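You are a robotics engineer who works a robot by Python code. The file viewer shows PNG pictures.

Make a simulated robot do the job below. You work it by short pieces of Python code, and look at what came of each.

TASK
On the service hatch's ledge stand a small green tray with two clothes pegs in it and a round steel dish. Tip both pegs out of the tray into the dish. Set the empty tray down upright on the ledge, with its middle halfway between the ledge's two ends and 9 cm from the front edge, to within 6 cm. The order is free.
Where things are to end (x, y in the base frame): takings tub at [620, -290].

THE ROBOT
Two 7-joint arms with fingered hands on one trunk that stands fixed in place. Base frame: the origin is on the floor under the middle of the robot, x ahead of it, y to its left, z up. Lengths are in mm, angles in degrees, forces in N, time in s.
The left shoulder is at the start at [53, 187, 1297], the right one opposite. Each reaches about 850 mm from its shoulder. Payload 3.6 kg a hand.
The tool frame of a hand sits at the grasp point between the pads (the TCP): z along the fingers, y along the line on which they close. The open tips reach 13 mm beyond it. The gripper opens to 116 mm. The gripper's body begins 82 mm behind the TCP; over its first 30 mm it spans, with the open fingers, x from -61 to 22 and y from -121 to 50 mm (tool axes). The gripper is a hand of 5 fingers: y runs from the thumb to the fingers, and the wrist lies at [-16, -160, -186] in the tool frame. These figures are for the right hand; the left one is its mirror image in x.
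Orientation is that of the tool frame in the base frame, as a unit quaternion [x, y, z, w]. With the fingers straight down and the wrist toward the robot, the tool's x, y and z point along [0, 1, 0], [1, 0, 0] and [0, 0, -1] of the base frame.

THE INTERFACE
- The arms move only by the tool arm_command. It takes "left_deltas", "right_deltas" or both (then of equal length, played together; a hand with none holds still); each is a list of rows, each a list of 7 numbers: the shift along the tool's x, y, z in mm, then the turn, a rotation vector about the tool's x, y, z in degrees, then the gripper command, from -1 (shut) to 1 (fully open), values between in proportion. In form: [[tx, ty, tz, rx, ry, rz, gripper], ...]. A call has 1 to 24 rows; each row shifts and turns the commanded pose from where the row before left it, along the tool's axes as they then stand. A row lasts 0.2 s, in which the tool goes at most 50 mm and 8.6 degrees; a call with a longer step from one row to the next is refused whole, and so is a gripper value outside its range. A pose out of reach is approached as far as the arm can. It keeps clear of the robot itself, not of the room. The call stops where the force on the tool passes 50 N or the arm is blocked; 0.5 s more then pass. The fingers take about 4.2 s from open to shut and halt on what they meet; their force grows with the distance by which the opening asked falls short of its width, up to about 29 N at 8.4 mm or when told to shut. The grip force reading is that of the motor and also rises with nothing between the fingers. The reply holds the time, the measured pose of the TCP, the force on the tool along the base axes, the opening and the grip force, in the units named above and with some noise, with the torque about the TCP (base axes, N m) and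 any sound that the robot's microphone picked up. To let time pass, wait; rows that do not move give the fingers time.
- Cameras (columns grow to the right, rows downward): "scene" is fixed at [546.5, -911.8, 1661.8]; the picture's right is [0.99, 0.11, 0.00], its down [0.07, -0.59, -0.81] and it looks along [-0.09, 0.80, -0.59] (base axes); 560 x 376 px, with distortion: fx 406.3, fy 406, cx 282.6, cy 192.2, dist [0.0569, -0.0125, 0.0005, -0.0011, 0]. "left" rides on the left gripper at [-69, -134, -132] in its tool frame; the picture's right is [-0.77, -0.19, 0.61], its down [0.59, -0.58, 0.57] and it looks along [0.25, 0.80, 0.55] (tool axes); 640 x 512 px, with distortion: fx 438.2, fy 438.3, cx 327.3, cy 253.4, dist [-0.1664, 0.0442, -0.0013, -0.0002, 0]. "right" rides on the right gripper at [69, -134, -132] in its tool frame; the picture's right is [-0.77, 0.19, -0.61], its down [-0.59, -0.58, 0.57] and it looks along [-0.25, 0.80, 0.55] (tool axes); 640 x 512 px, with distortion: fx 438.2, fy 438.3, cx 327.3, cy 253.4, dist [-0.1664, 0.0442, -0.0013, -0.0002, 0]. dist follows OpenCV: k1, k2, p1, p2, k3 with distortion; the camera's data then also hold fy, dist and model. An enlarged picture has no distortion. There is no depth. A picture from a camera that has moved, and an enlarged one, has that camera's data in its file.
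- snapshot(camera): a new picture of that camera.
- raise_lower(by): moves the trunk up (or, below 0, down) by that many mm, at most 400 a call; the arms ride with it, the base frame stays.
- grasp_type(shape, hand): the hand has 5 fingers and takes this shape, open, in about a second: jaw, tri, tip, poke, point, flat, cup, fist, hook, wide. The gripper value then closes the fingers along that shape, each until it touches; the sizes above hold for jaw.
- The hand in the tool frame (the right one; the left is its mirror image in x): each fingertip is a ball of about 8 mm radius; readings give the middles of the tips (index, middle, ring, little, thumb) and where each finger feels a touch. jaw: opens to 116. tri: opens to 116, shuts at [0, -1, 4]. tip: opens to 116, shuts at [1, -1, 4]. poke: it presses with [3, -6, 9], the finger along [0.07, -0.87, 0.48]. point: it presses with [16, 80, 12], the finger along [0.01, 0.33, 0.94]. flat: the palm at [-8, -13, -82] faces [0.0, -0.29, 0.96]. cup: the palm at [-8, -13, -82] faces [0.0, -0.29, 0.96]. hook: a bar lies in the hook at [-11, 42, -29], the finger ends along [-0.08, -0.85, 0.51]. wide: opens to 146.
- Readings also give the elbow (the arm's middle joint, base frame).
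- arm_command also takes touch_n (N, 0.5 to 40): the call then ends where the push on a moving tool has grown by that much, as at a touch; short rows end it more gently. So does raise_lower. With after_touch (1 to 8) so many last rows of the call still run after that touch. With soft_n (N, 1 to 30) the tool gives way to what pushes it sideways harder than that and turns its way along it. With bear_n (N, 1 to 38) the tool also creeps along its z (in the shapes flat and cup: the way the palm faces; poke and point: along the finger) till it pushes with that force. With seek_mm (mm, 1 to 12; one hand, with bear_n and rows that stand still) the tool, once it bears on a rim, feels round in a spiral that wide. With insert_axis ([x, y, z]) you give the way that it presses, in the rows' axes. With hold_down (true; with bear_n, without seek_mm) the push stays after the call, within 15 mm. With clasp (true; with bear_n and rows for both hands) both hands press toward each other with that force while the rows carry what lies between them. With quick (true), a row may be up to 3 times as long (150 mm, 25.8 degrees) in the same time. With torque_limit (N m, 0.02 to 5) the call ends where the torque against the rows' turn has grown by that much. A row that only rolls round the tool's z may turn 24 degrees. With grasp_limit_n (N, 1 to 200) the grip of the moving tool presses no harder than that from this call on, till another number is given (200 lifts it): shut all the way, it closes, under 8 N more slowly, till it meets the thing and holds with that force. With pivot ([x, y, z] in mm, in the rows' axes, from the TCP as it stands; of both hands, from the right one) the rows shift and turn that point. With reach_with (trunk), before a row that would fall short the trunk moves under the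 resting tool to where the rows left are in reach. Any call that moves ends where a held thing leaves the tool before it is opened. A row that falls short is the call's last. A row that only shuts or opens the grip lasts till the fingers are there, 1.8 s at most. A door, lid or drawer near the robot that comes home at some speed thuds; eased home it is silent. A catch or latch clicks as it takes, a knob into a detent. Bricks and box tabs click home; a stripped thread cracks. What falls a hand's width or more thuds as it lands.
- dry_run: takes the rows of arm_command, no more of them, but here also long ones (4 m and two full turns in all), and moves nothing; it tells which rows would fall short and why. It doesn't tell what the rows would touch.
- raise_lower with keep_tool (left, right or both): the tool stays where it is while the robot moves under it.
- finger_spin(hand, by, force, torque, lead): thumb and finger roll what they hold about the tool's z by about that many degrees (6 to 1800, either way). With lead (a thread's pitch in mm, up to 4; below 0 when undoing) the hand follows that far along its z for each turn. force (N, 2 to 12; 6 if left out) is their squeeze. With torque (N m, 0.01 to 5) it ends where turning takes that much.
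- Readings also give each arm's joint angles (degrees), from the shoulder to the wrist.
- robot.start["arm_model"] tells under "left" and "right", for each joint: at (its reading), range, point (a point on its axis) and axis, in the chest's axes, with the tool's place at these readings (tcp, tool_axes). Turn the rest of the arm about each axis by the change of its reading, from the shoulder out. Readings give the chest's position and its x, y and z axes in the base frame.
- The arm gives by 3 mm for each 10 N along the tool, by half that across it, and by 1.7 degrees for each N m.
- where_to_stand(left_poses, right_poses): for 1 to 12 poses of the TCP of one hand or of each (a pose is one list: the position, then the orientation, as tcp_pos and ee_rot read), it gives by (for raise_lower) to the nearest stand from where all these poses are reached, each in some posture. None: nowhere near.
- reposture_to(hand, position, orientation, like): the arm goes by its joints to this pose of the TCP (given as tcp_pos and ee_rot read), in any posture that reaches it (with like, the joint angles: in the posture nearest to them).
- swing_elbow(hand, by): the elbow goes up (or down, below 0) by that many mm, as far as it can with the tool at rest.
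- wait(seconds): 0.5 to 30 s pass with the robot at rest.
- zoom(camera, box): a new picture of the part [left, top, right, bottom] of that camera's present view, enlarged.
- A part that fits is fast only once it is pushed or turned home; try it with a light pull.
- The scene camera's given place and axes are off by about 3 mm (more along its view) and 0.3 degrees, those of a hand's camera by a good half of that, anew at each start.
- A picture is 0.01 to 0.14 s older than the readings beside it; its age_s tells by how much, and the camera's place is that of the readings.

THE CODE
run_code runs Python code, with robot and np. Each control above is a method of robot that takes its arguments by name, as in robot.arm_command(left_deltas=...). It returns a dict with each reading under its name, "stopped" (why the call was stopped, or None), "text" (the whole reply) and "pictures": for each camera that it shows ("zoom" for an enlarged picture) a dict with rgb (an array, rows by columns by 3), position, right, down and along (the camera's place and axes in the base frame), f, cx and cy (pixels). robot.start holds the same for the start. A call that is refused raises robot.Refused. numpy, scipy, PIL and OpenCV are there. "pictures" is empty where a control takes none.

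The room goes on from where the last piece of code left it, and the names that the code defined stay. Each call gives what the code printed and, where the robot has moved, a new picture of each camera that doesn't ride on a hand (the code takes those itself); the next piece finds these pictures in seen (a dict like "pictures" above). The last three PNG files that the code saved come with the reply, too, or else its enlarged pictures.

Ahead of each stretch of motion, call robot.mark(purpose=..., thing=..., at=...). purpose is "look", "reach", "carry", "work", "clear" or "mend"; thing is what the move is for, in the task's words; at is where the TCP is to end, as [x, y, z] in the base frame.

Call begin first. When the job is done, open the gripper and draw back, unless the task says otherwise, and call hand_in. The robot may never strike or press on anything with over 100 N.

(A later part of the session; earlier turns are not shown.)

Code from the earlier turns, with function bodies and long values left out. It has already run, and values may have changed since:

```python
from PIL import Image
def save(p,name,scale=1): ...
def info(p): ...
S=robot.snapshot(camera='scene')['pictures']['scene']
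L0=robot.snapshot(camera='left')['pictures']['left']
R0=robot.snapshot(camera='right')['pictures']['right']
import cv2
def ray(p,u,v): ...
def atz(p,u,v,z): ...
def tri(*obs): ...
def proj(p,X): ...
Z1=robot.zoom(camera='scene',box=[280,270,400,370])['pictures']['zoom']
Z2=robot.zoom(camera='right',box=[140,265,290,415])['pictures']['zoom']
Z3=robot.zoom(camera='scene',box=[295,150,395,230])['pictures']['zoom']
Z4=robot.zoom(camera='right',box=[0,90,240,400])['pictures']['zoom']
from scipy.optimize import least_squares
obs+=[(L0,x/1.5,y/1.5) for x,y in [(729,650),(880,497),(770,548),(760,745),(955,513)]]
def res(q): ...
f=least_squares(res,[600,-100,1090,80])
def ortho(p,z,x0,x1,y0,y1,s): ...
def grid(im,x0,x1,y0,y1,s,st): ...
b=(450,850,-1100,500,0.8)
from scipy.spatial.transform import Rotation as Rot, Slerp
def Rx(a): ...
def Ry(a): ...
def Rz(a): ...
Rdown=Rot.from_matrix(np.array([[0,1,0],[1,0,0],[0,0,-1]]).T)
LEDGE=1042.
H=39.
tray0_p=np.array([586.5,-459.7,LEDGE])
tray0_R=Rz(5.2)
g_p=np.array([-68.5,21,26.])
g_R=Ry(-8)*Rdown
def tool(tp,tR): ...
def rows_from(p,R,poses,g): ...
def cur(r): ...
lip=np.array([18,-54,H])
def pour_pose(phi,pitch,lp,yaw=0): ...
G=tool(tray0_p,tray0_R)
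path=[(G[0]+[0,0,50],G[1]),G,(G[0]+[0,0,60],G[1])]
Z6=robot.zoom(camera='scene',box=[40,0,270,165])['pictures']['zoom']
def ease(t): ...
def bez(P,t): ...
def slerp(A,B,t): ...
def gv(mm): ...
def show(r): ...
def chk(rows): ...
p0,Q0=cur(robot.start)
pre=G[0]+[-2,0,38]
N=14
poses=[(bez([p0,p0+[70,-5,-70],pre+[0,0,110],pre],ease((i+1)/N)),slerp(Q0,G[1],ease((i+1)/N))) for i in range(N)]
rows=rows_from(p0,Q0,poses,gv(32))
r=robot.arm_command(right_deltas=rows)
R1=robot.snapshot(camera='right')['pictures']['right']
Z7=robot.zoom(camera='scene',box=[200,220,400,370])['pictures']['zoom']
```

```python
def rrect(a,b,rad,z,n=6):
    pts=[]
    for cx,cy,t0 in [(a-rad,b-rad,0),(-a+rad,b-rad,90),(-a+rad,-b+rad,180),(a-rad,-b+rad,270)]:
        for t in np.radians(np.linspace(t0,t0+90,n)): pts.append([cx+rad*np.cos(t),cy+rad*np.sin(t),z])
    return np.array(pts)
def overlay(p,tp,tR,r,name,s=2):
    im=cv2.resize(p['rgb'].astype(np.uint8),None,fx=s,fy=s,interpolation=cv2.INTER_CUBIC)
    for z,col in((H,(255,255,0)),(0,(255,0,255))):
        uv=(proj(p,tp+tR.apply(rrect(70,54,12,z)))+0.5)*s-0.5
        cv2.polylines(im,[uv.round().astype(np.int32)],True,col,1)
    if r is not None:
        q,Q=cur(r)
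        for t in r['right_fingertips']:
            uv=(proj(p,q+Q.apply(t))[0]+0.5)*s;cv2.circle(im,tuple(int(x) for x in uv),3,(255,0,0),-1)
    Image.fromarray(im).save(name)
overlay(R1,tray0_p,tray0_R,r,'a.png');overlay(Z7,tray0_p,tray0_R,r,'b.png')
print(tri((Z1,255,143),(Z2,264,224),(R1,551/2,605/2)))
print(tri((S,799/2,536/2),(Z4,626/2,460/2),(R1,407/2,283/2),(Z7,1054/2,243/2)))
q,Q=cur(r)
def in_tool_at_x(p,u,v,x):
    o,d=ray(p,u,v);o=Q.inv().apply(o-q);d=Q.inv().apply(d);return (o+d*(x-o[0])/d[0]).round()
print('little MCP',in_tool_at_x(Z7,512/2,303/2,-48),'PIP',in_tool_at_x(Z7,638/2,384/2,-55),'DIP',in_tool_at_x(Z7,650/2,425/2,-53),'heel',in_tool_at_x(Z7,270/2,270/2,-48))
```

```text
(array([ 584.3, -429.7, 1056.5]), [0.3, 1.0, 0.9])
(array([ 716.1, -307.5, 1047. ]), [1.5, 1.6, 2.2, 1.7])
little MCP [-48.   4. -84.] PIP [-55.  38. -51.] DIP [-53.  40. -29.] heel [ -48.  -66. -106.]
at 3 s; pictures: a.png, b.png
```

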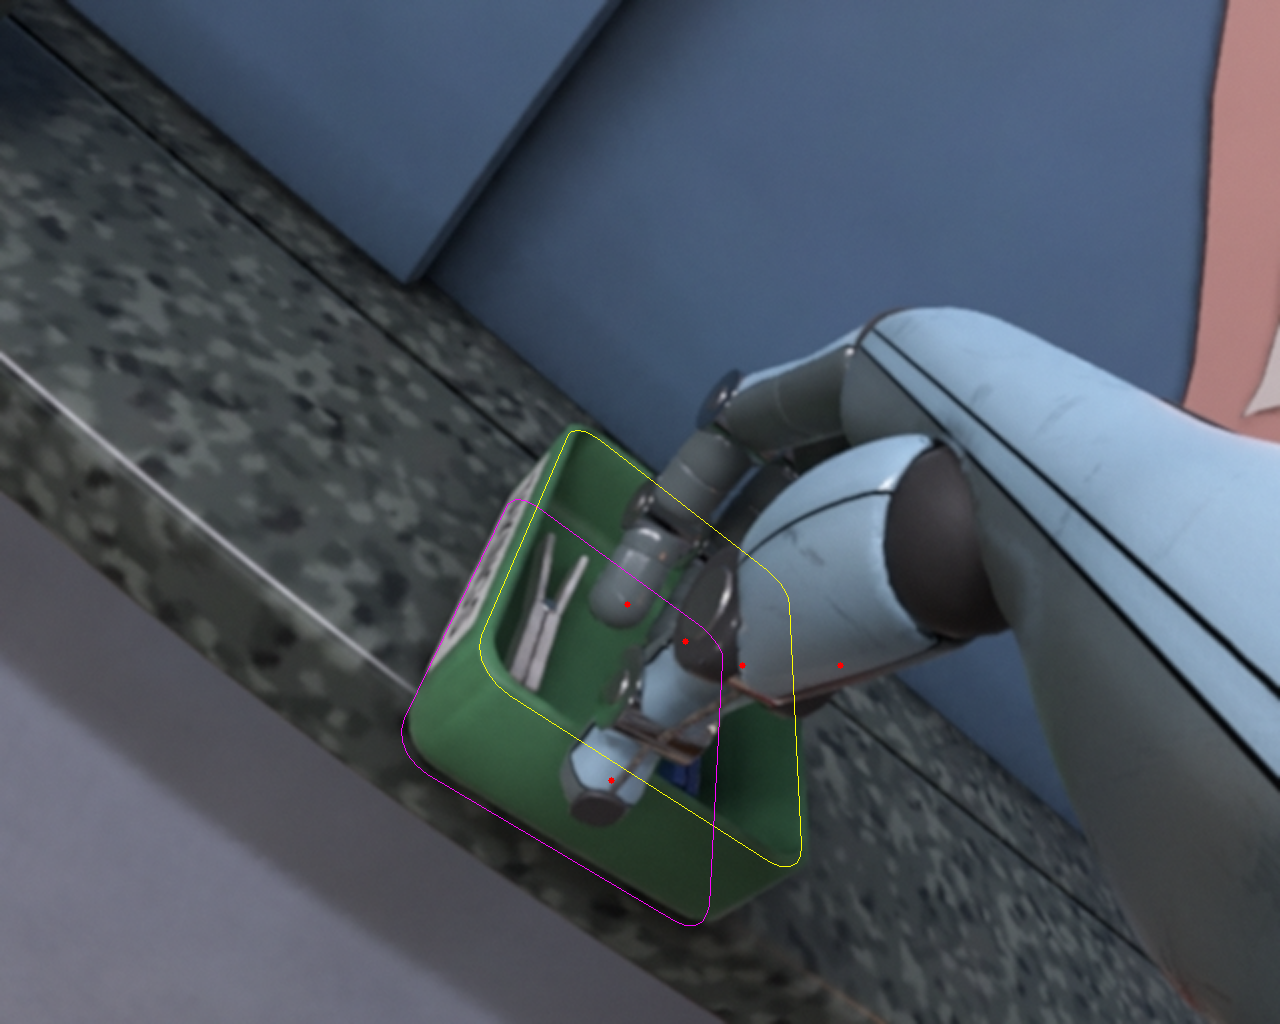

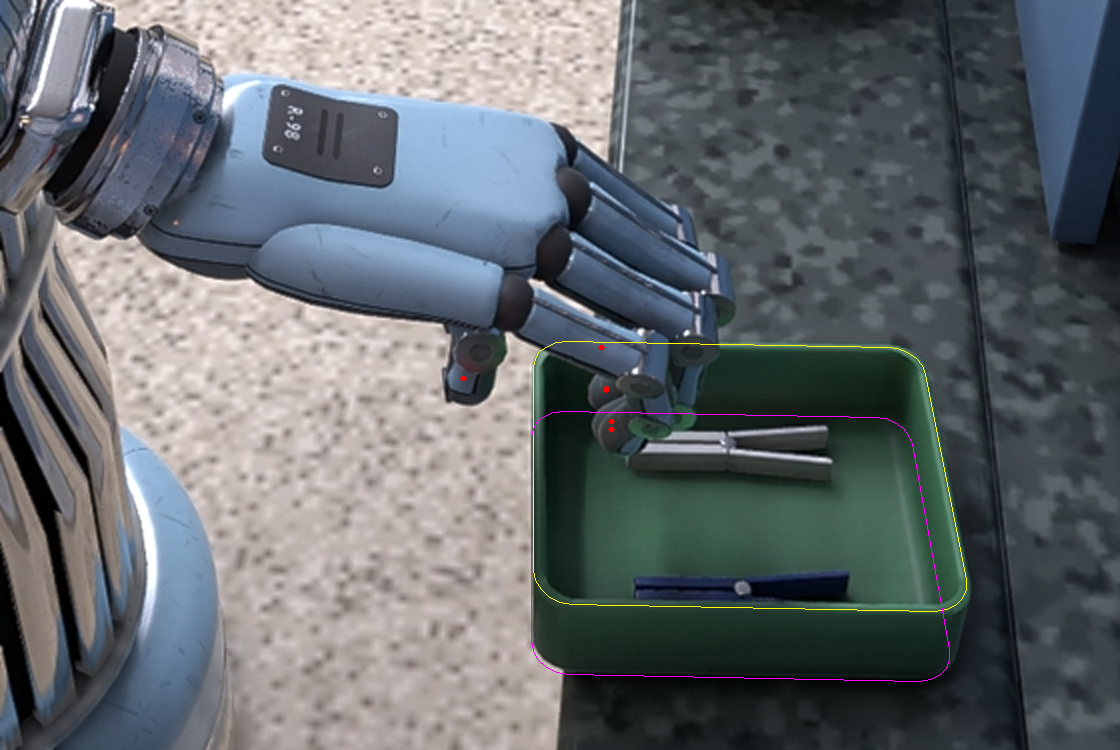

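```python
LEDGE=1044.;H=38.
tray0_p=np.array([587.,-459.7,LEDGE])
g_p=np.array([-68.8,21,20.])
G=tool(tray0_p,tray0_R)
cmd=poses[-1]
N=5
poses=[(cmd[0]+(G[0]-cmd[0])*ease((i+1)/N),G[1]) for i in range(N)]+[G]*2
rows=rows_from(*cmd,poses,[gv(32),gv(32),gv(28),gv(22),gv(16),-1,-1]);chk(rows)
r=robot.arm_command(right_deltas=rows);cmd=poses[-1];print(G[0]);show(r)
R2=robot.snapshot(camera='right')['pictures']['right']
Z8=robot.zoom(camera='scene',box=[200,220,400,370])['pictures']['zoom']
overlay(R2,tray0_p,tray0_R,r,'a.png');overlay(Z8,tray0_p,tray0_R,r,'b.png')
```

```text
7 rows; max step 12.4 0.0
[ 516.57986919 -445.02194915 1064.        ]
stopped None
time_s 5.7
left_tcp_pos [597.3, -36.3, 1316.0]
right_tcp_pos [516.9, -444.3, 1065.2]
right_ee_rot [0.673, 0.736, 0.051, 0.048]
right_force [0.9, 0.9, 0.3]
right_mean force [-0.04, 0.05, 0.07]
right_wrist_torque [-0.01, 0.06, -0.02]
right_opening 9.0
right_grasp_force 29.5
right_shape jaw
right_fingertips [[9.0, 5.4, 3.8], [-10.3, 6.0, 2.8], [-26.7, 5.0, -1.1], [-44.5, 7.5, -17.2], [0.3, -8.2, 1.7]]
right_touch [[9.0, 0.7, 3.1], [-9.2, 0.5, 2.8], [-26.7, 0.1, -2.1], [-44.5, 0.9, -18.0], [-0.5, -3.0, 3.4]]
right_joint angles [-0.4, 65.2, 15.6, 103.5, 66.8, -50.9, 1.1]
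right_elbow [52.1, -478.5, 1154.4]
right joints allow a turn about the tool's z of [80.0, -70.0]
chest position [13.9, 0.5, 1279.9]
at 6 s; pictures: scene, a.png, b.png
```

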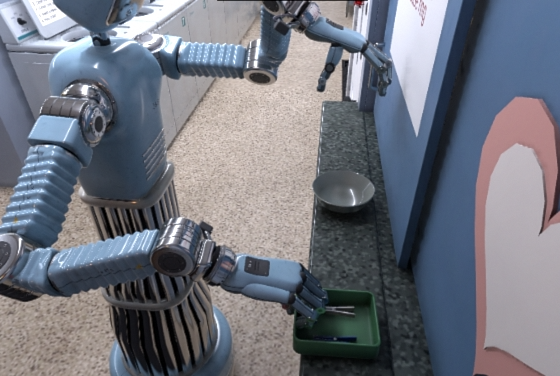

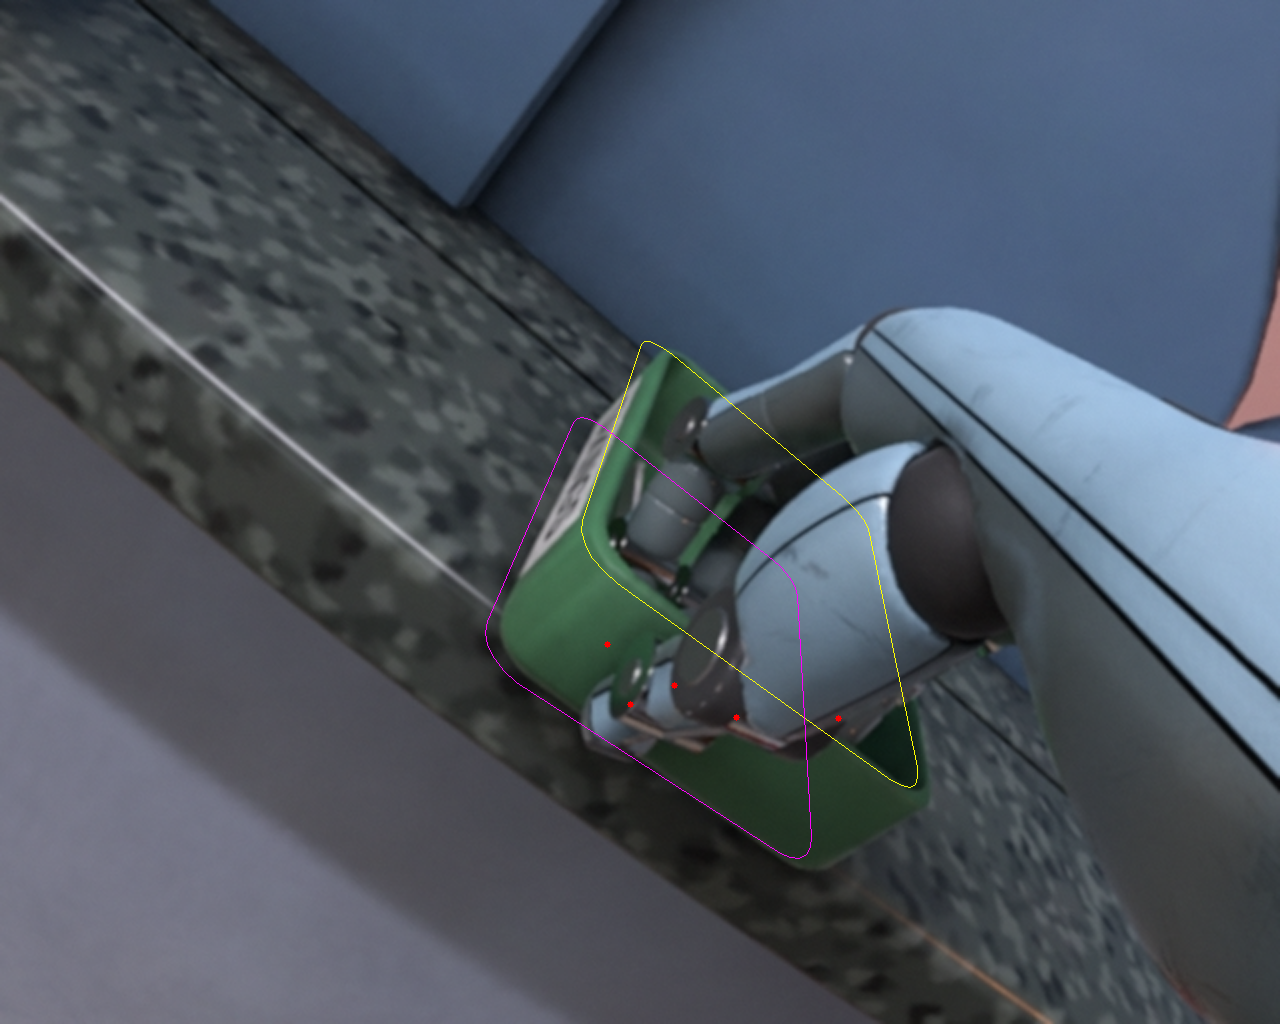

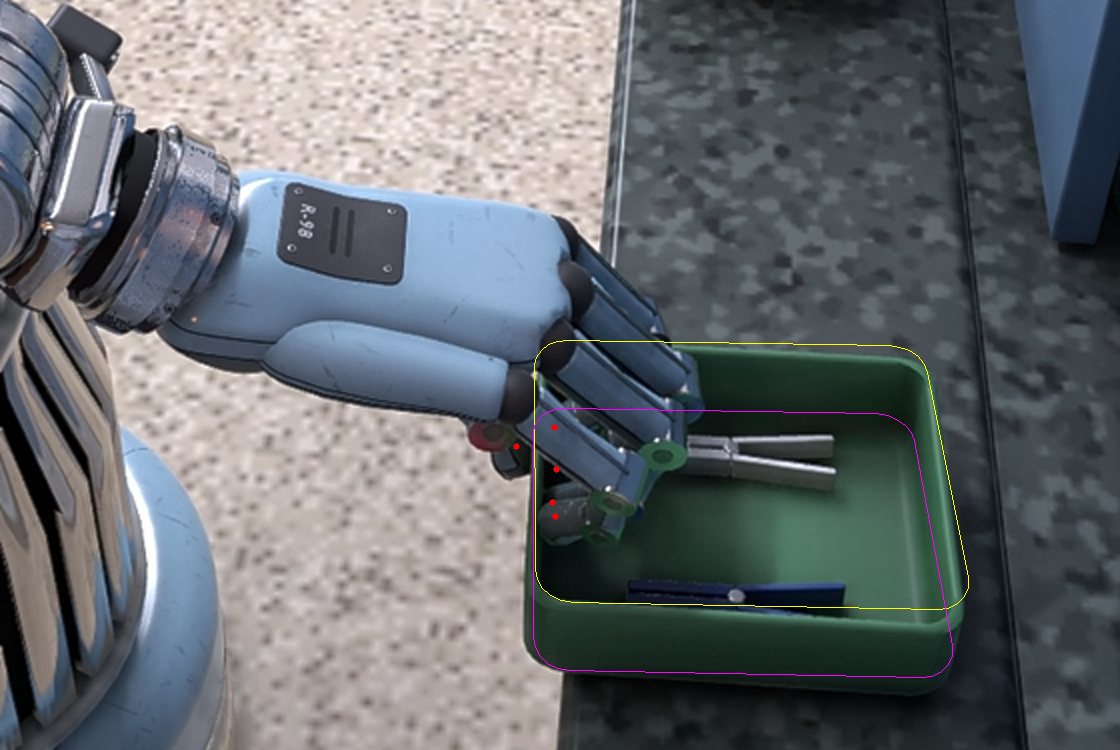

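```python
N=7
end=cmd[0]+[0,35,70]
poses=[(bez([cmd[0],cmd[0]+[0,0,45],end],ease((i+1)/N)),cmd[1]) for i in range(N)]
rows=rows_from(*cmd,poses,-1);chk(rows)
robot.mark(purpose='carry',thing='small green tray',at=[float(x) for x in end.round()])
r=robot.arm_command(right_deltas=rows);cmd=poses[-1];show(r)
R3=robot.snapshot(camera='right')['pictures']['right']
Z9=robot.zoom(camera='scene',box=[260,220,410,340])['pictures']['zoom']
def tray_of(q,Q):
    tR=Q*g_R.inv();return q-tR.apply(g_p),tR
overlay(R3,*tray_of(*cur(r)),r,'a.png');overlay(Z9,*tray_of(*cur(r)),r,'b.png')
```

```text
7 rows; max step 16.7 0.0
stopped None
time_s 7.5
left_tcp_pos [597.3, -36.2, 1316.0]
right_tcp_pos [516.5, -410.0, 1134.7]
right_ee_rot [0.673, 0.736, 0.051, 0.048]
right_force [-0.3, -0.3, -0.6]
right_wrist_torque [-0.02, 0.05, 0.0]
right_opening 9.8
right_grasp_force 29.2
right_shape jaw
right_fingertips [[8.2, 5.5, 3.4], [-10.4, 5.5, 3.8], [-27.5, 4.4, -0.5], [-45.2, 4.8, -17.2], [-0.7, -8.9, 3.4]]
right_touch [[9.4, 0.9, 2.4], [-10.0, -0.6, 3.1], [-26.9, -1.1, -2.0], [-44.1, -1.5, -18.1], [-0.3, -3.9, 4.7]]
right_joint angles [4.2, 71.1, 17.2, 110.5, 66.5, -58.8, 12.2]
right_elbow [72.4, -490.9, 1187.3]
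right joints allow a turn about the tool's z of [70.0, -80.0]
chest position [13.9, 0.6, 1279.9]
at 7 s; pictures: scene, a.png, b.png
```

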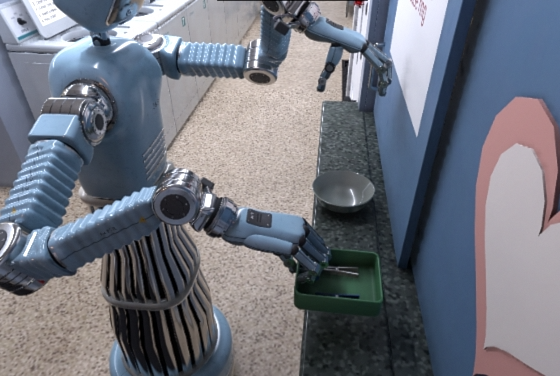

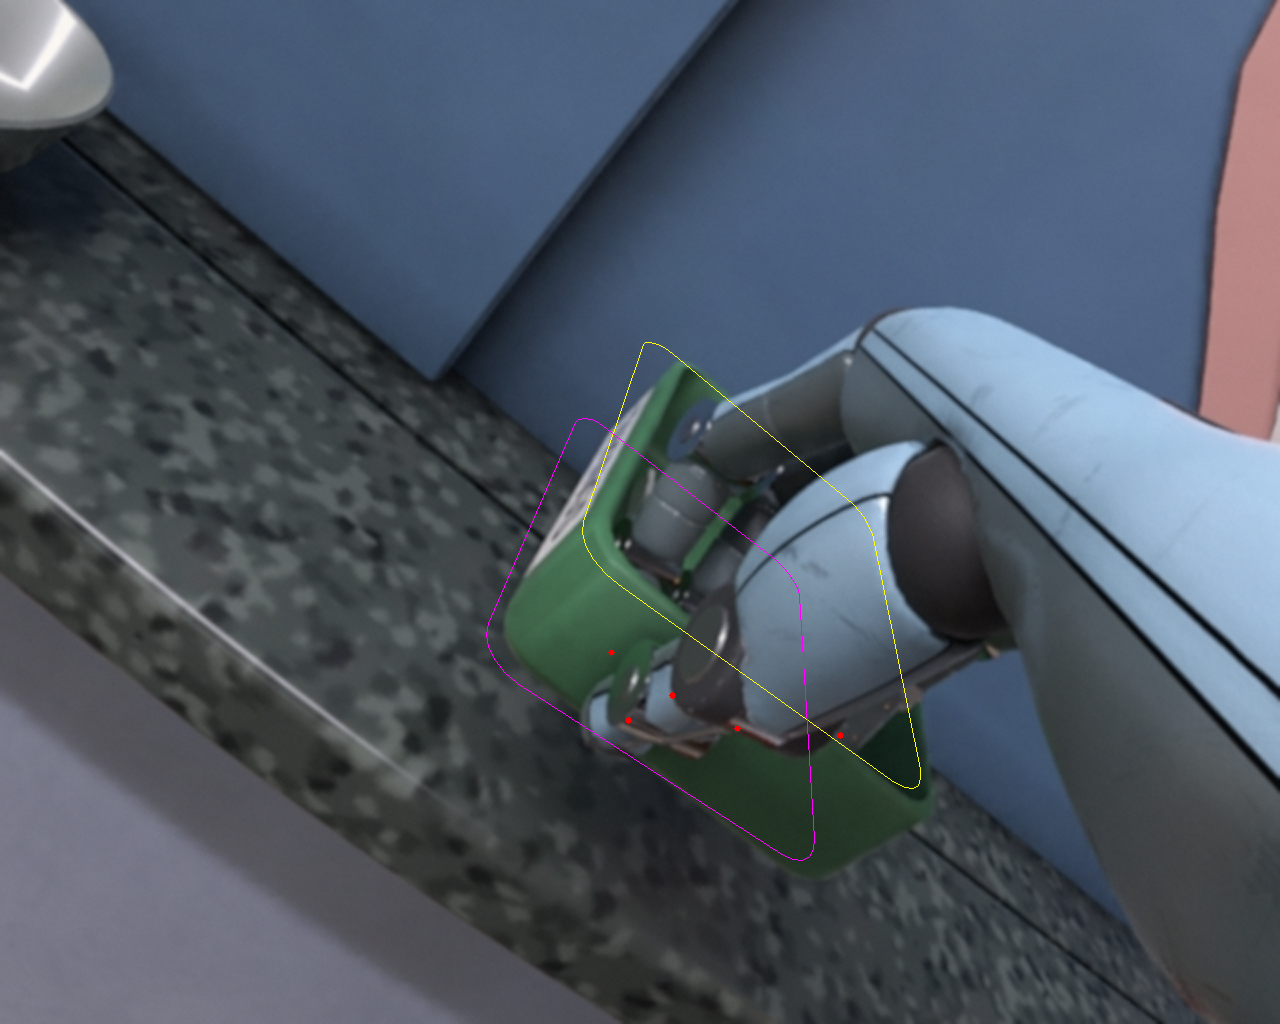

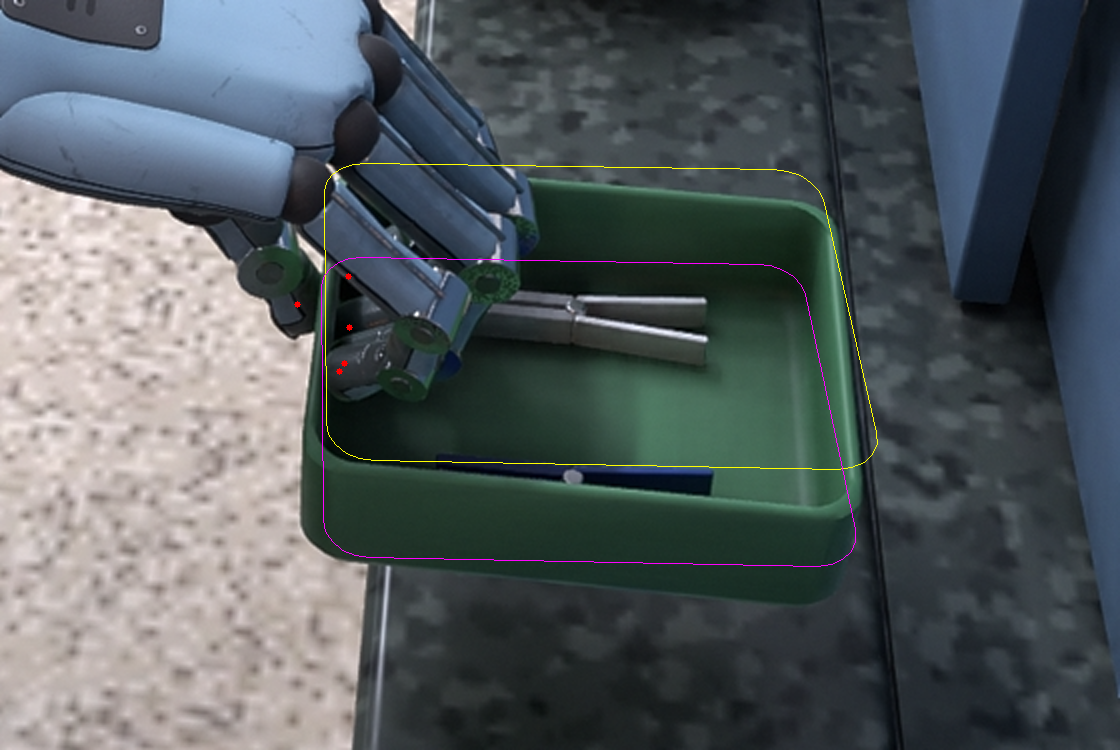

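```python
def seg_d(P,uv):
    A=P;B=np.roll(P,-1,0);d=B-A;t=np.clip(((uv-A)*d).sum(1)/((d*d).sum(1)+1e-9),0,1)
    return np.linalg.norm(A+d*t[:,None]-uv,axis=1).min()
def fit_tray(obs,tp,tR):
    def res(x):
        R=Rot.from_rotvec(x[3:],degrees=True)*tR;p=tp+x[:3];o=[]
        for pic,u,v,z in obs:
            a,b=(70,54.5) if z>10 else (69,53.5)
            o.append(seg_d(proj(pic,p+R.apply(rrect(a,b,12,z))),np.array([u,v]))*np.linalg.norm(p-pic['position'])/pic['f'])
        return o+list(0.03*x)
    f=least_squares(res,np.zeros(6));print('rms',np.sqrt(np.mean(f.fun[:-6]**2)).round(2))
    return tp+f.x[:3],Rot.from_rotvec(f.x[3:],degrees=True)*tR
obs=[(Z9,u/2,v/2,H) for u,v in [(540,179),(780,197),(822,210),(838,280),(860,470),(850,507),(800,516),(400,474),(308,440),(313,350)]]
obs+=[(Z9,u/2,v/2,1) for u,v in [(380,564),(780,603)]]
obs+=[(R3,u/2,v/2,H) for u,v in [(688,362),(590,520),(610,568),(670,615),(932,790),(915,812),(630,448)]]
obs+=[(R3,u/2,v/2,1) for u,v in [(504,625),(560,702),(760,855),(810,879),(545,530)]]
tp,tR=fit_tray(obs,*tray_of(*cur(r)))
print(tp.round(1),tR.as_euler('ZYX',degrees=True).round(1))
overlay(R3,tp,tR,r,'a.png');overlay(Z9,tp,tR,r,'b.png')
q,Q=cur(r)
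g_p0,g_R0=g_p.copy(),g_R
g_p=tR.inv().apply(q-tp);g_R=tR.inv()*Q;print(g_p)
print('little MCP',in_tool_at_x(Z9,305/2,188/2,-48),'PIP',in_tool_at_x(Z9,420/2,333/2,-55),'DIP',in_tool_at_x(Z9,402/2,384/2,-53))
```

```text
rms 0.91
[ 585.1 -431.9 1114.3] [0.1 0.4 0.8]
[-68.71082687  22.27655125  19.66619742]
little MCP [-48.   5. -86.] PIP [-55.  28. -39.] DIP [-53.  21. -19.]
at 7 s; pictures: a.png, b.png
```

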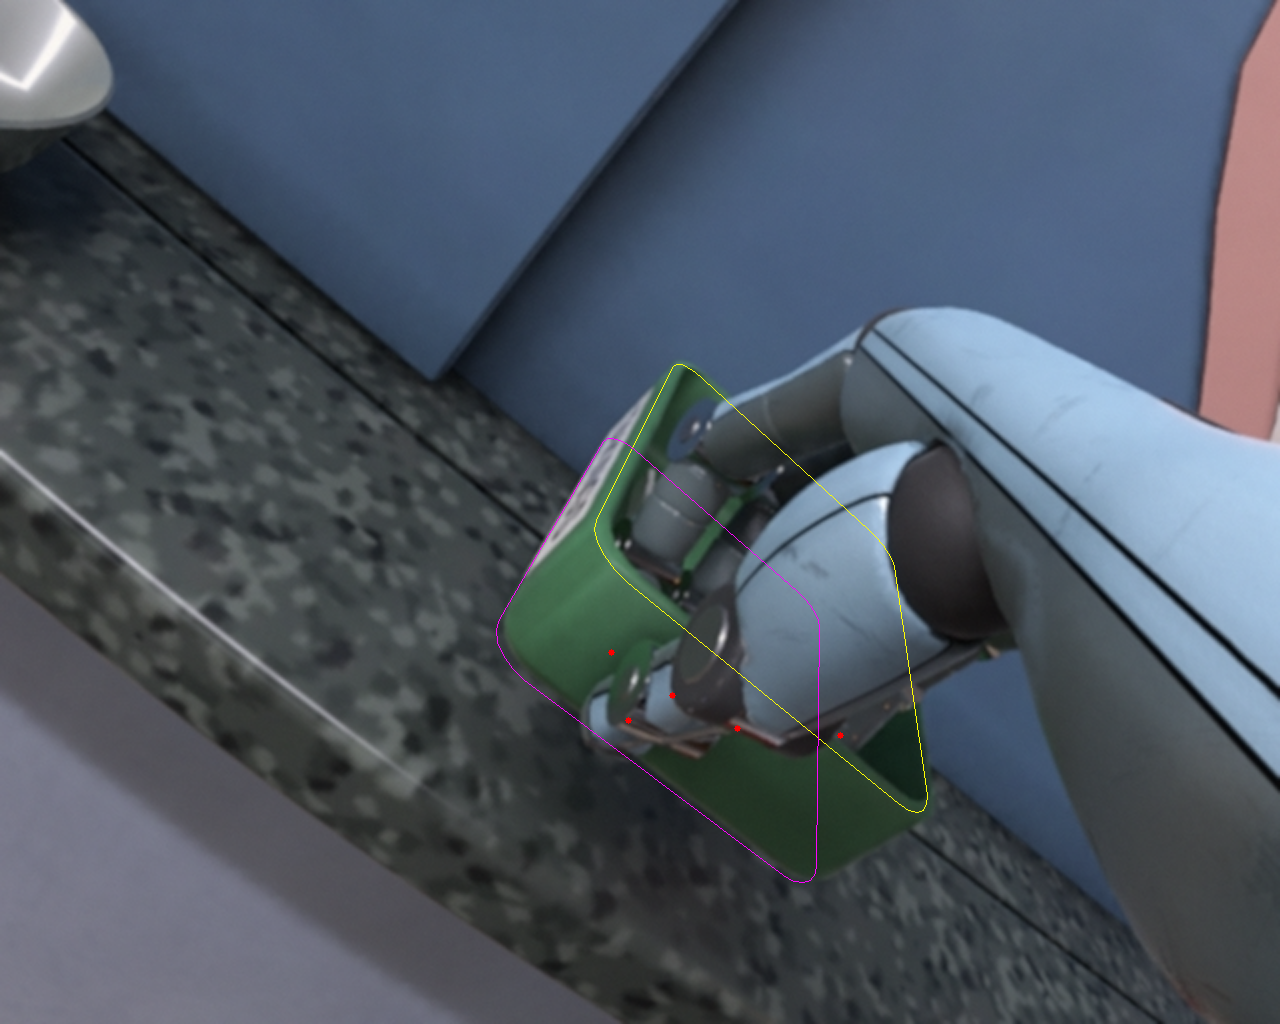

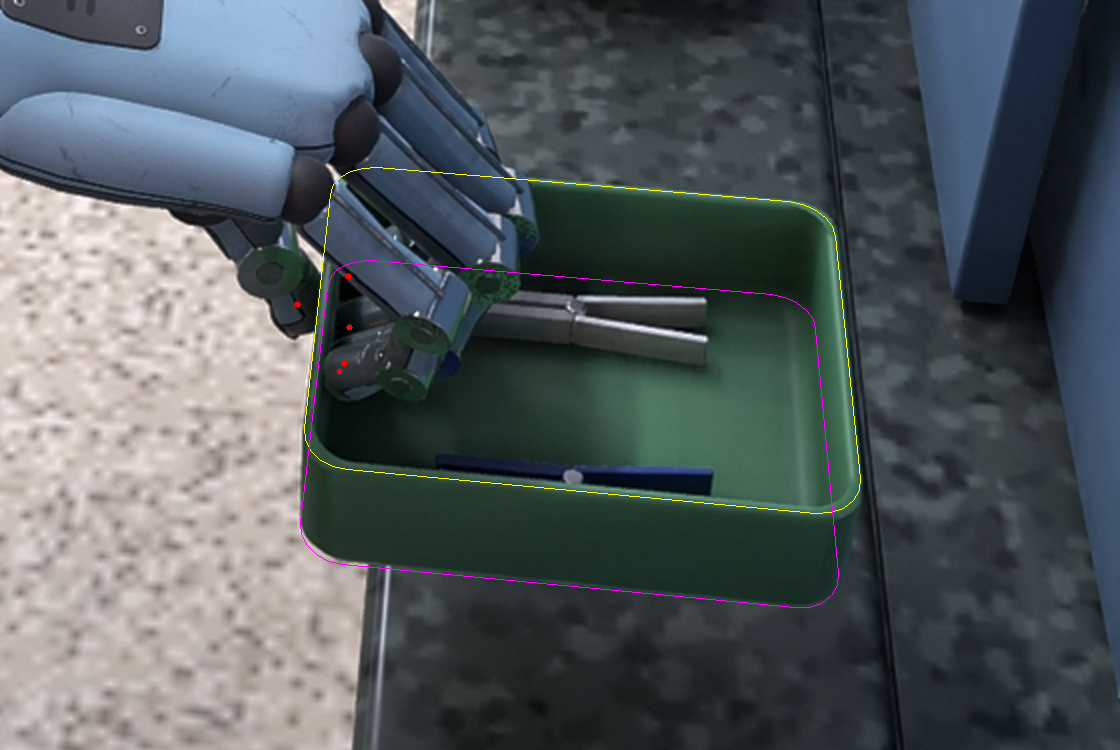

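```python
DISH=np.array([600.3,-100.4,1094.]);DR=75.5
hand=np.array([(-45,5,-17,8),(-45,21,-19,10),(-47,28,-39,11),(-48,16,-62,11),(-48,5,-86,13),(-47,-25,-98,15),(-45,-60,-112,17),(-16,-100,-140,40),(-16,-160,-186,55),(-28,38,-42,11),(-28,25,-10,10),(-28,15,-92,13),(-10,18,-96,13),(10,15,-95,13),(10,-30,-108,16),(5,-70,-120,20),(69,-134,-132,30),(0,-25,-25,12),(5,-50,-60,18)],float)
def dense(P,n=8): return np.vstack([a+(b-a)*t for a,b in zip(P,np.roll(P,-1,0)) for t in np.linspace(0,1,max(2,int(np.linalg.norm(b-a)/4)),endpoint=False)])
traypts=np.vstack([dense(rrect(70,54.5,12,z)) for z in (0,10,19,28,H)])
prof=[(35,1048),(50,1055),(62,1068),(70,1082),(DR,1094)]
dishpts=np.array([[DISH[0]+rr*np.cos(t),DISH[1]+rr*np.sin(t),z] for rr,z in prof for t in np.linspace(0,2*np.pi,120)])
lq=np.array([597.3,-36.2,1316.])
lefthand=np.array([[*(lq+Rdown.apply(s[:3])),s[3]] for s in [(0,-67,4,10),(0,-65,-25,12),(-5,-65,-60,18),(-9,66,5,9),(10,66,5,9),(28,66,0,9),(44,66,-19,9),(16,-30,-105,40),(16,-100,-140,40),(16,-160,-186,55),(-69,-134,-132,30)]]+[[368,167,1295,60],[400,107,1350,50],[415,45,1425,50]])
from scipy.spatial.distance import cdist
def clear(tp,tR):
    q,Q=tool(tp,tR);hp=q+Q.apply(hand[:,:3]);T=tp+tR.apply(traypts)
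    led=np.hypot(np.maximum(0,531-hp[:,0]),np.maximum(0,hp[:,2]-LEDGE))-hand[:,3]
    return dict(tray_dish=cdist(T,dishpts).min().round(),hand_dish=(cdist(hp,dishpts).min(1)-hand[:,3]).min().round(),hand_ledge=led.min().round(),shutter=(716-T[:,0].max()).round(),
      left_hand=(cdist(hp,lefthand[:,:3])-hand[:,3:]-lefthand[:,3]).min().round(),left_tray=(cdist(T,lefthand[:,:3])-lefthand[:,3]).min().round(),low=T[:,2].min().round())
lip=np.array([10,-54.5,H])
for phi,pitch,z in [(45,8,1146),(60,10,1138),(75,12,1128),(90,12,1118),(105,12,1114),(120,12,1114),(130,12,1114),(140,12,1114),(150,12,1118)]:
    P=pour_pose(phi,pitch,(596,-80,z));print(phi,tool(*P)[0].round(),{k:float(v) for k,v in clear(*P).items()})
```

```text
45 [ 524.  -13. 1198.] {'tray_dish': 21.0, 'hand_dish': 77.0, 'hand_ledge': 127.0, 'shutter': 51.0, 'left_hand': 30.0, 'left_tray': 77.0, 'low': 1113.0}
60 [ 528.  -26. 1208.] {'tray_dish': 18.0, 'hand_dish': 76.0, 'hand_ledge': 125.0, 'shutter': 46.0, 'left_hand': 59.0, 'left_tray': 61.0, 'low': 1111.0}
75 [ 533.  -42. 1212.] {'tray_dish': 15.0, 'hand_dish': 71.0, 'hand_ledge': 119.0, 'shutter': 42.0, 'left_hand': 75.0, 'left_tray': 61.0, 'low': 1108.0}
90 [ 535.  -62. 1209.] {'tray_dish': 14.0, 'hand_dish': 57.0, 'hand_ledge': 106.0, 'shutter': 41.0, 'left_hand': 90.0, 'left_tray': 65.0, 'low': 1108.0}
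105 [ 535.  -82. 1208.] {'tray_dish': 19.0, 'hand_dish': 40.0, 'hand_ledge': 86.0, 'shutter': 40.0, 'left_hand': 105.0, 'left_tray': 71.0, 'low': 1104.0}
120 [ 535. -103. 1204.] {'tray_dish': 23.0, 'hand_dish': 26.0, 'hand_ledge': 68.0, 'shutter': 40.0, 'left_hand': 122.0, 'left_tray': 89.0, 'low': 1104.0}
130 [ 534. -115. 1199.] {'tray_dish': 23.0, 'hand_dish': 17.0, 'hand_ledge': 56.0, 'shutter': 41.0, 'left_hand': 134.0, 'left_tray': 105.0, 'low': 1104.0}
140 [ 532. -127. 1192.] {'tray_dish': 23.0, 'hand_dish': 9.0, 'hand_ledge': 46.0, 'shutter': 42.0, 'left_hand': 147.0, 'left_tray': 121.0, 'low': 1104.0}
150 [ 530. -137. 1187.] {'tray_dish': 25.0, 'hand_dish': 4.0, 'hand_ledge': 40.0, 'shutter': 44.0, 'left_hand': 157.0, 'left_tray': 129.0, 'low': 1108.0}
at 7 s; pictures: none, as the robot has not moved
```

```python
lp0=tp+tR.apply(lip);print(lp0)
e0=tR.as_euler('ZYX',degrees=True)
lp1=np.array([594,-80,1140.])
N=20
TP=[]
for i in range(N):
    t=(i+1)/N;s=ease(t);w=ease(np.clip((t-0.2)/0.8,0,1))
    lp=lp0+(lp1-lp0)*s;lp[2]=lp0[2]+(lp1[2]-lp0[2])*w**2+5*np.sin(np.pi*s)
    TP.append(pour_pose(e0[2]+(60-e0[2])*w,e0[1]+(10-e0[1])*w,lp,e0[0]*(1-s)))
for P in TP[::2]+TP[-1:]: print(P[1].as_euler('ZYX',degrees=True).round(),tool(*P)[0].round(),{k:float(v) for k,v in clear(*P).items()})
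poses=[tool(*P) for P in TP]
rows=rows_from(q,Q,poses,-1);chk(rows)
print(robot.dry_run(right_deltas=rows)['text'])
```

```text
[ 595.41670299 -486.92251839 1151.47025818]
[0. 0. 1.] [ 516. -407. 1135.] {'tray_dish': 200.0, 'hand_dish': 249.0, 'hand_ledge': 94.0, 'shutter': 61.0, 'left_hand': 275.0, 'left_tray': 357.0, 'low': 1113.0}
[0. 0. 1.] [ 516. -385. 1136.] {'tray_dish': 178.0, 'hand_dish': 229.0, 'hand_ledge': 95.0, 'shutter': 61.0, 'left_hand': 258.0, 'left_tray': 337.0, 'low': 1114.0}
[0. 0. 1.] [ 516. -346. 1138.] {'tray_dish': 140.0, 'hand_dish': 196.0, 'hand_ledge': 97.0, 'shutter': 61.0, 'left_hand': 231.0, 'left_tray': 302.0, 'low': 1115.0}
[0. 1. 6.] [ 516. -294. 1147.] {'tray_dish': 91.0, 'hand_dish': 155.0, 'hand_ledge': 104.0, 'shutter': 61.0, 'left_hand': 193.0, 'left_tray': 254.0, 'low': 1116.0}
[ 0.  3. 15.] [ 516. -235. 1161.] {'tray_dish': 57.0, 'hand_dish': 112.0, 'hand_ledge': 113.0, 'shutter': 60.0, 'left_hand': 153.0, 'left_tray': 201.0, 'low': 1117.0}
[ 0.  4. 25.] [ 517. -176. 1176.] {'tray_dish': 52.0, 'hand_dish': 83.0, 'hand_ledge': 122.0, 'shutter': 59.0, 'left_hand': 118.0, 'left_tray': 149.0, 'low': 1116.0}
[ 0.  6. 36.] [ 519. -122. 1190.] {'tray_dish': 22.0, 'hand_dish': 78.0, 'hand_ledge': 126.0, 'shutter': 56.0, 'left_hand': 92.0, 'left_tray': 104.0, 'low': 1116.0}
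[ 0.  8. 46.] [ 522.  -77. 1200.] {'tray_dish': 35.0, 'hand_dish': 78.0, 'hand_ledge': 128.0, 'shutter': 53.0, 'left_hand': 78.0, 'left_tray': 74.0, 'low': 1114.0}
[ 0.  9. 55.] [ 525.  -45. 1207.] {'tray_dish': 29.0, 'hand_dish': 78.0, 'hand_ledge': 128.0, 'shutter': 50.0, 'left_hand': 67.0, 'left_tray': 61.0, 'low': 1113.0}
[ 0. 10. 59.] [ 526.  -28. 1210.] {'tray_dish': 21.0, 'hand_dish': 78.0, 'hand_ledge': 127.0, 'shutter': 49.0, 'left_hand': 59.0, 'left_tray': 59.0, 'low': 1113.0}
[ 0. 10. 60.] [ 526.  -26. 1210.] {'tray_dish': 20.0, 'hand_dish': 77.0, 'hand_ledge': 127.0, 'shutter': 48.0, 'left_hand': 58.0, 'left_tray': 59.0, 'low': 1113.0}
20 rows; max step 30.9 5.6
every row is in reach
right fingertips at the last pose, as now bent (base frame): [[532.0, -18.0, 1217.0], [530.0, -27.0, 1202.0], [528.0, -40.0, 1190.0], [527.0, -63.0, 1183.0], [517.0, -22.0, 1211.0]]
at 7 s; pictures: scene
```

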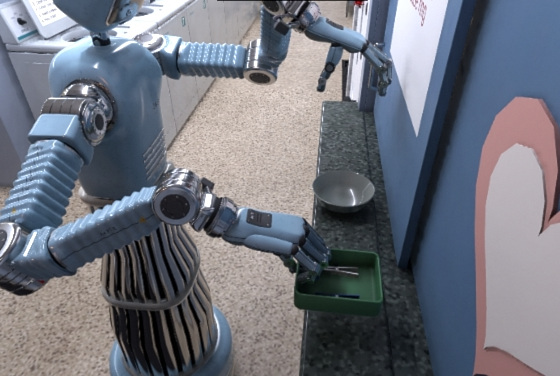

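```python
robot.mark(purpose='carry',thing='small green tray',at=[float(x) for x in poses[-1][0].round()])
r=robot.arm_command(right_deltas=rows);cmd=poses[-1];print(cmd[0]);show(r)
R4=robot.snapshot(camera='right')['pictures']['right']
L4=robot.snapshot(camera='left')['pictures']['left']
Z10=robot.zoom(camera='scene',box=[270,105,410,225])['pictures']['zoom']
overlay(R4,*tray_of(*cur(r)),r,'a.png',1.5);overlay(Z10,*tray_of(*cur(r)),r,'b.png');overlay(L4,*tray_of(*cur(r)),r,'c.png',1.5)
```

```text
[ 526.43909614  -25.73418559 1210.12066074]
stopped None
time_s 11.7
left_tcp_pos [597.3, -36.0, 1316.0]
right_tcp_pos [525.8, -25.6, 1212.0]
right_ee_rot [0.64, 0.587, 0.357, -0.343]
right_force [0.4, -0.2, -1.4]
right_wrist_torque [0.02, 0.02, 0.0]
right_opening 9.8
right_grasp_force 28.9
right_shape jaw
right_fingertips [[8.2, 5.5, 3.4], [-10.4, 5.5, 3.8], [-27.5, 4.4, -0.5], [-45.2, 4.8, -17.2], [-0.7, -8.9, 3.4]]
right_touch [[9.5, 1.0, 2.9], [-10.6, -0.9, 3.0], [-27.6, -2.0, -2.8], [-44.7, -1.8, -17.6], [0.0, -3.7, 3.8]]
right_joint angles [36.4, 34.6, -10.4, 128.9, 41.1, -74.1, 85.3]
right_elbow [237.5, -342.7, 1086.6]
right joints allow a turn about the tool's z of [50.0, -40.0]
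chest position [13.9, 0.8, 1279.9]
at 12 s; pictures: scene, a.png, b.png, c.png
```

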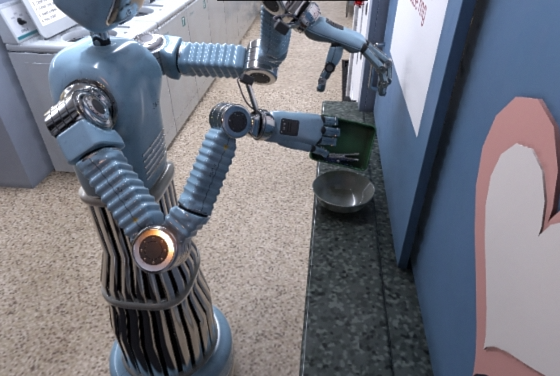

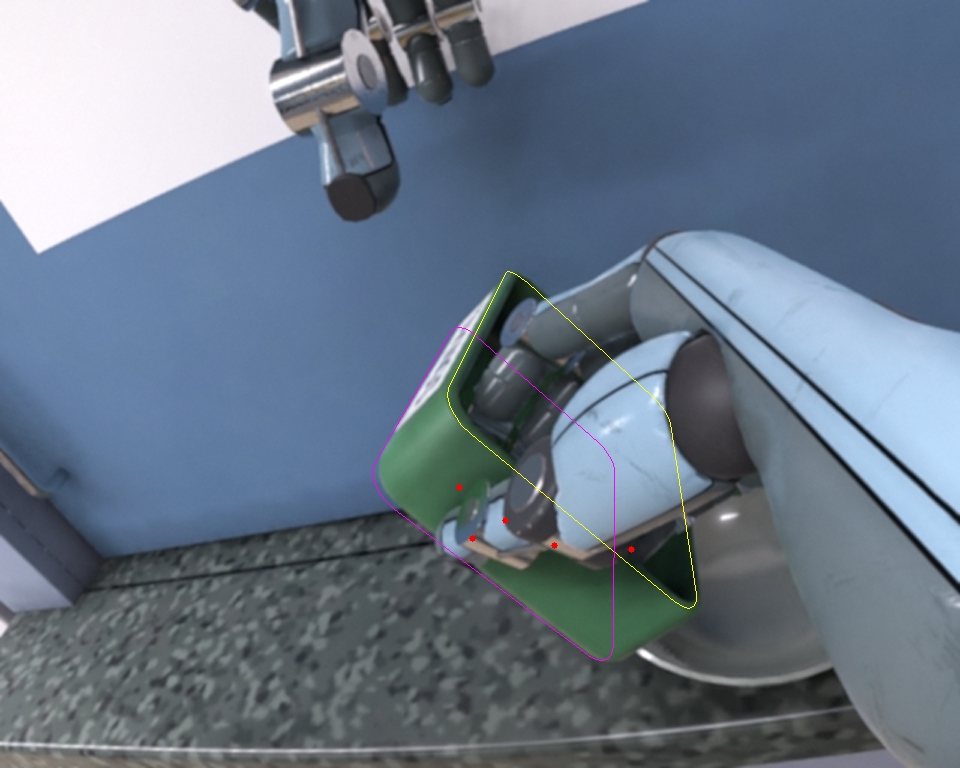

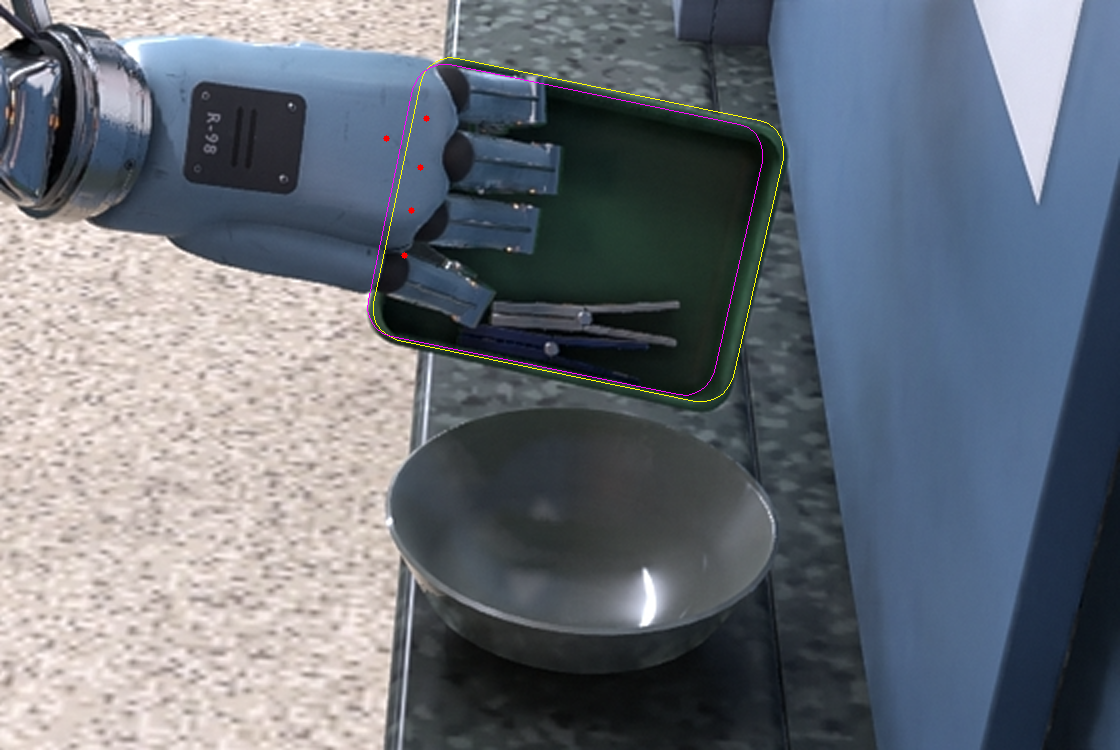

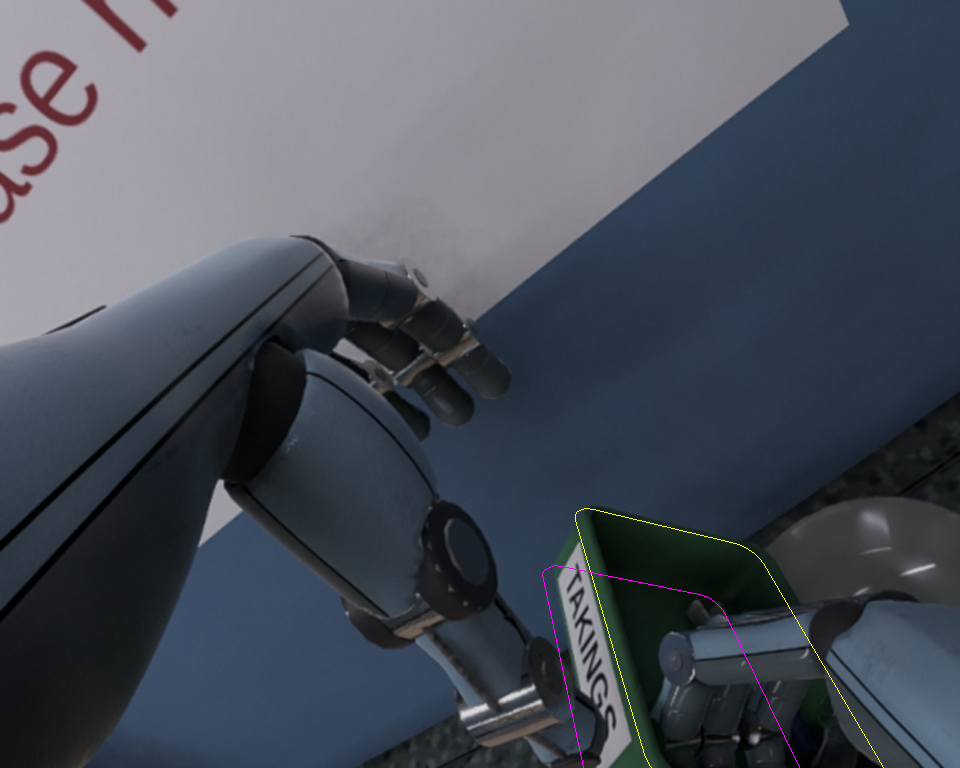

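```python
from scipy.interpolate import PchipInterpolator as PC
ph=[60,75,90,105,120,132]
fz=PC(ph,[1140,1129,1118,1113,1112,1113]);fp=PC(ph,[10,11,12,12,13,14])
N=18
tt=np.linspace(0,1,N+1)[1:]
fphi=PC([0,0.08,0.4,0.9,1],[60,64,97,129,132])
TP=[pour_pose(float(fphi(t)),float(fp(fphi(t))),(594,-80,float(fz(fphi(t))))) for t in tt]
C=[clear(*P) for P in TP];mins={k:float(min(c[k] for c in C)) for k in C[0]};print(mins)
poses=[tool(*P) for P in TP]
rows=rows_from(*cmd,poses,-1)+[[0,0,0,0,0,0,-1]]*2;chk(rows)
d=robot.dry_run(right_deltas=rows)['text'];print(d[:60])
if d.startswith('every row') and min(mins['tray_dish'],mins['hand_dish'])>=12:
    robot.mark(purpose='work',thing='tip both clothes pegs out of the tray into the dish',at=[float(x) for x in poses[-1][0].round()])
    r=robot.arm_command(right_deltas=rows);cmd=poses[-1];print(cmd[0]);show(r);print([k for k in r if not k.startswith(('left','right'))])
    R5=robot.snapshot(camera='right')['pictures']['right']
    L5=robot.snapshot(camera='left')['pictures']['left']
    Z11=robot.zoom(camera='scene',box=[270,115,410,235])['pictures']['zoom']
    overlay(R5,*tray_of(*cur(r)),r,'a.png',1.5);save(Z11,'b.png',2);save(L5,'c.png',1.5)
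```

```text
{'tray_dish': 14.0, 'hand_dish': 17.0, 'hand_ledge': 57.0, 'shutter': 40.0, 'left_hand': 64.0, 'left_tray': 57.0, 'low': 1101.0}
20 rows; max step 8.6 6.6
every row is in reach
right fingertips at the last pose, as 
[ 534.39816744 -117.74886977 1199.30646437]
stopped None
time_s 15.8
left_tcp_pos [596.8, -35.7, 1316.6]
right_tcp_pos [534.8, -116.2, 1201.3]
right_ee_rot [0.406, 0.181, 0.646, -0.62]
right_force [-0.4, -0.2, 0.0]
right_mean force [0.04, -0.15, -0.67]
right_wrist_torque [-0.02, 0.01, 0.0]
right_opening 9.9
right_grasp_force 28.6
right_shape jaw
right_fingertips [[8.2, 5.5, 3.4], [-10.4, 5.5, 3.8], [-27.5, 4.4, -0.5], [-43.8, 4.6, -16.6], [-0.7, -8.9, 3.4]]
right_touch [[8.6, 2.7, 3.2], [-8.5, 0.1, 2.7], [-26.6, -1.8, -1.8], None, [0.3, -2.7, 2.9]]
right_joint angles [4.7, 11.6, -0.7, 124.3, 42.1, -26.1, 107.2]
right_elbow [74.7, -253.9, 974.2]
right joints allow a turn about the tool's z of [140.0, -120.0]
chest position [13.8, 0.9, 1280.2]
['stopped', 'text', 'time_s', 'trunk travel left (down, up)', 'chest position', 'chest axes', 'pictures']
at 16 s; pictures: scene, a.png, b.png, c.png
```

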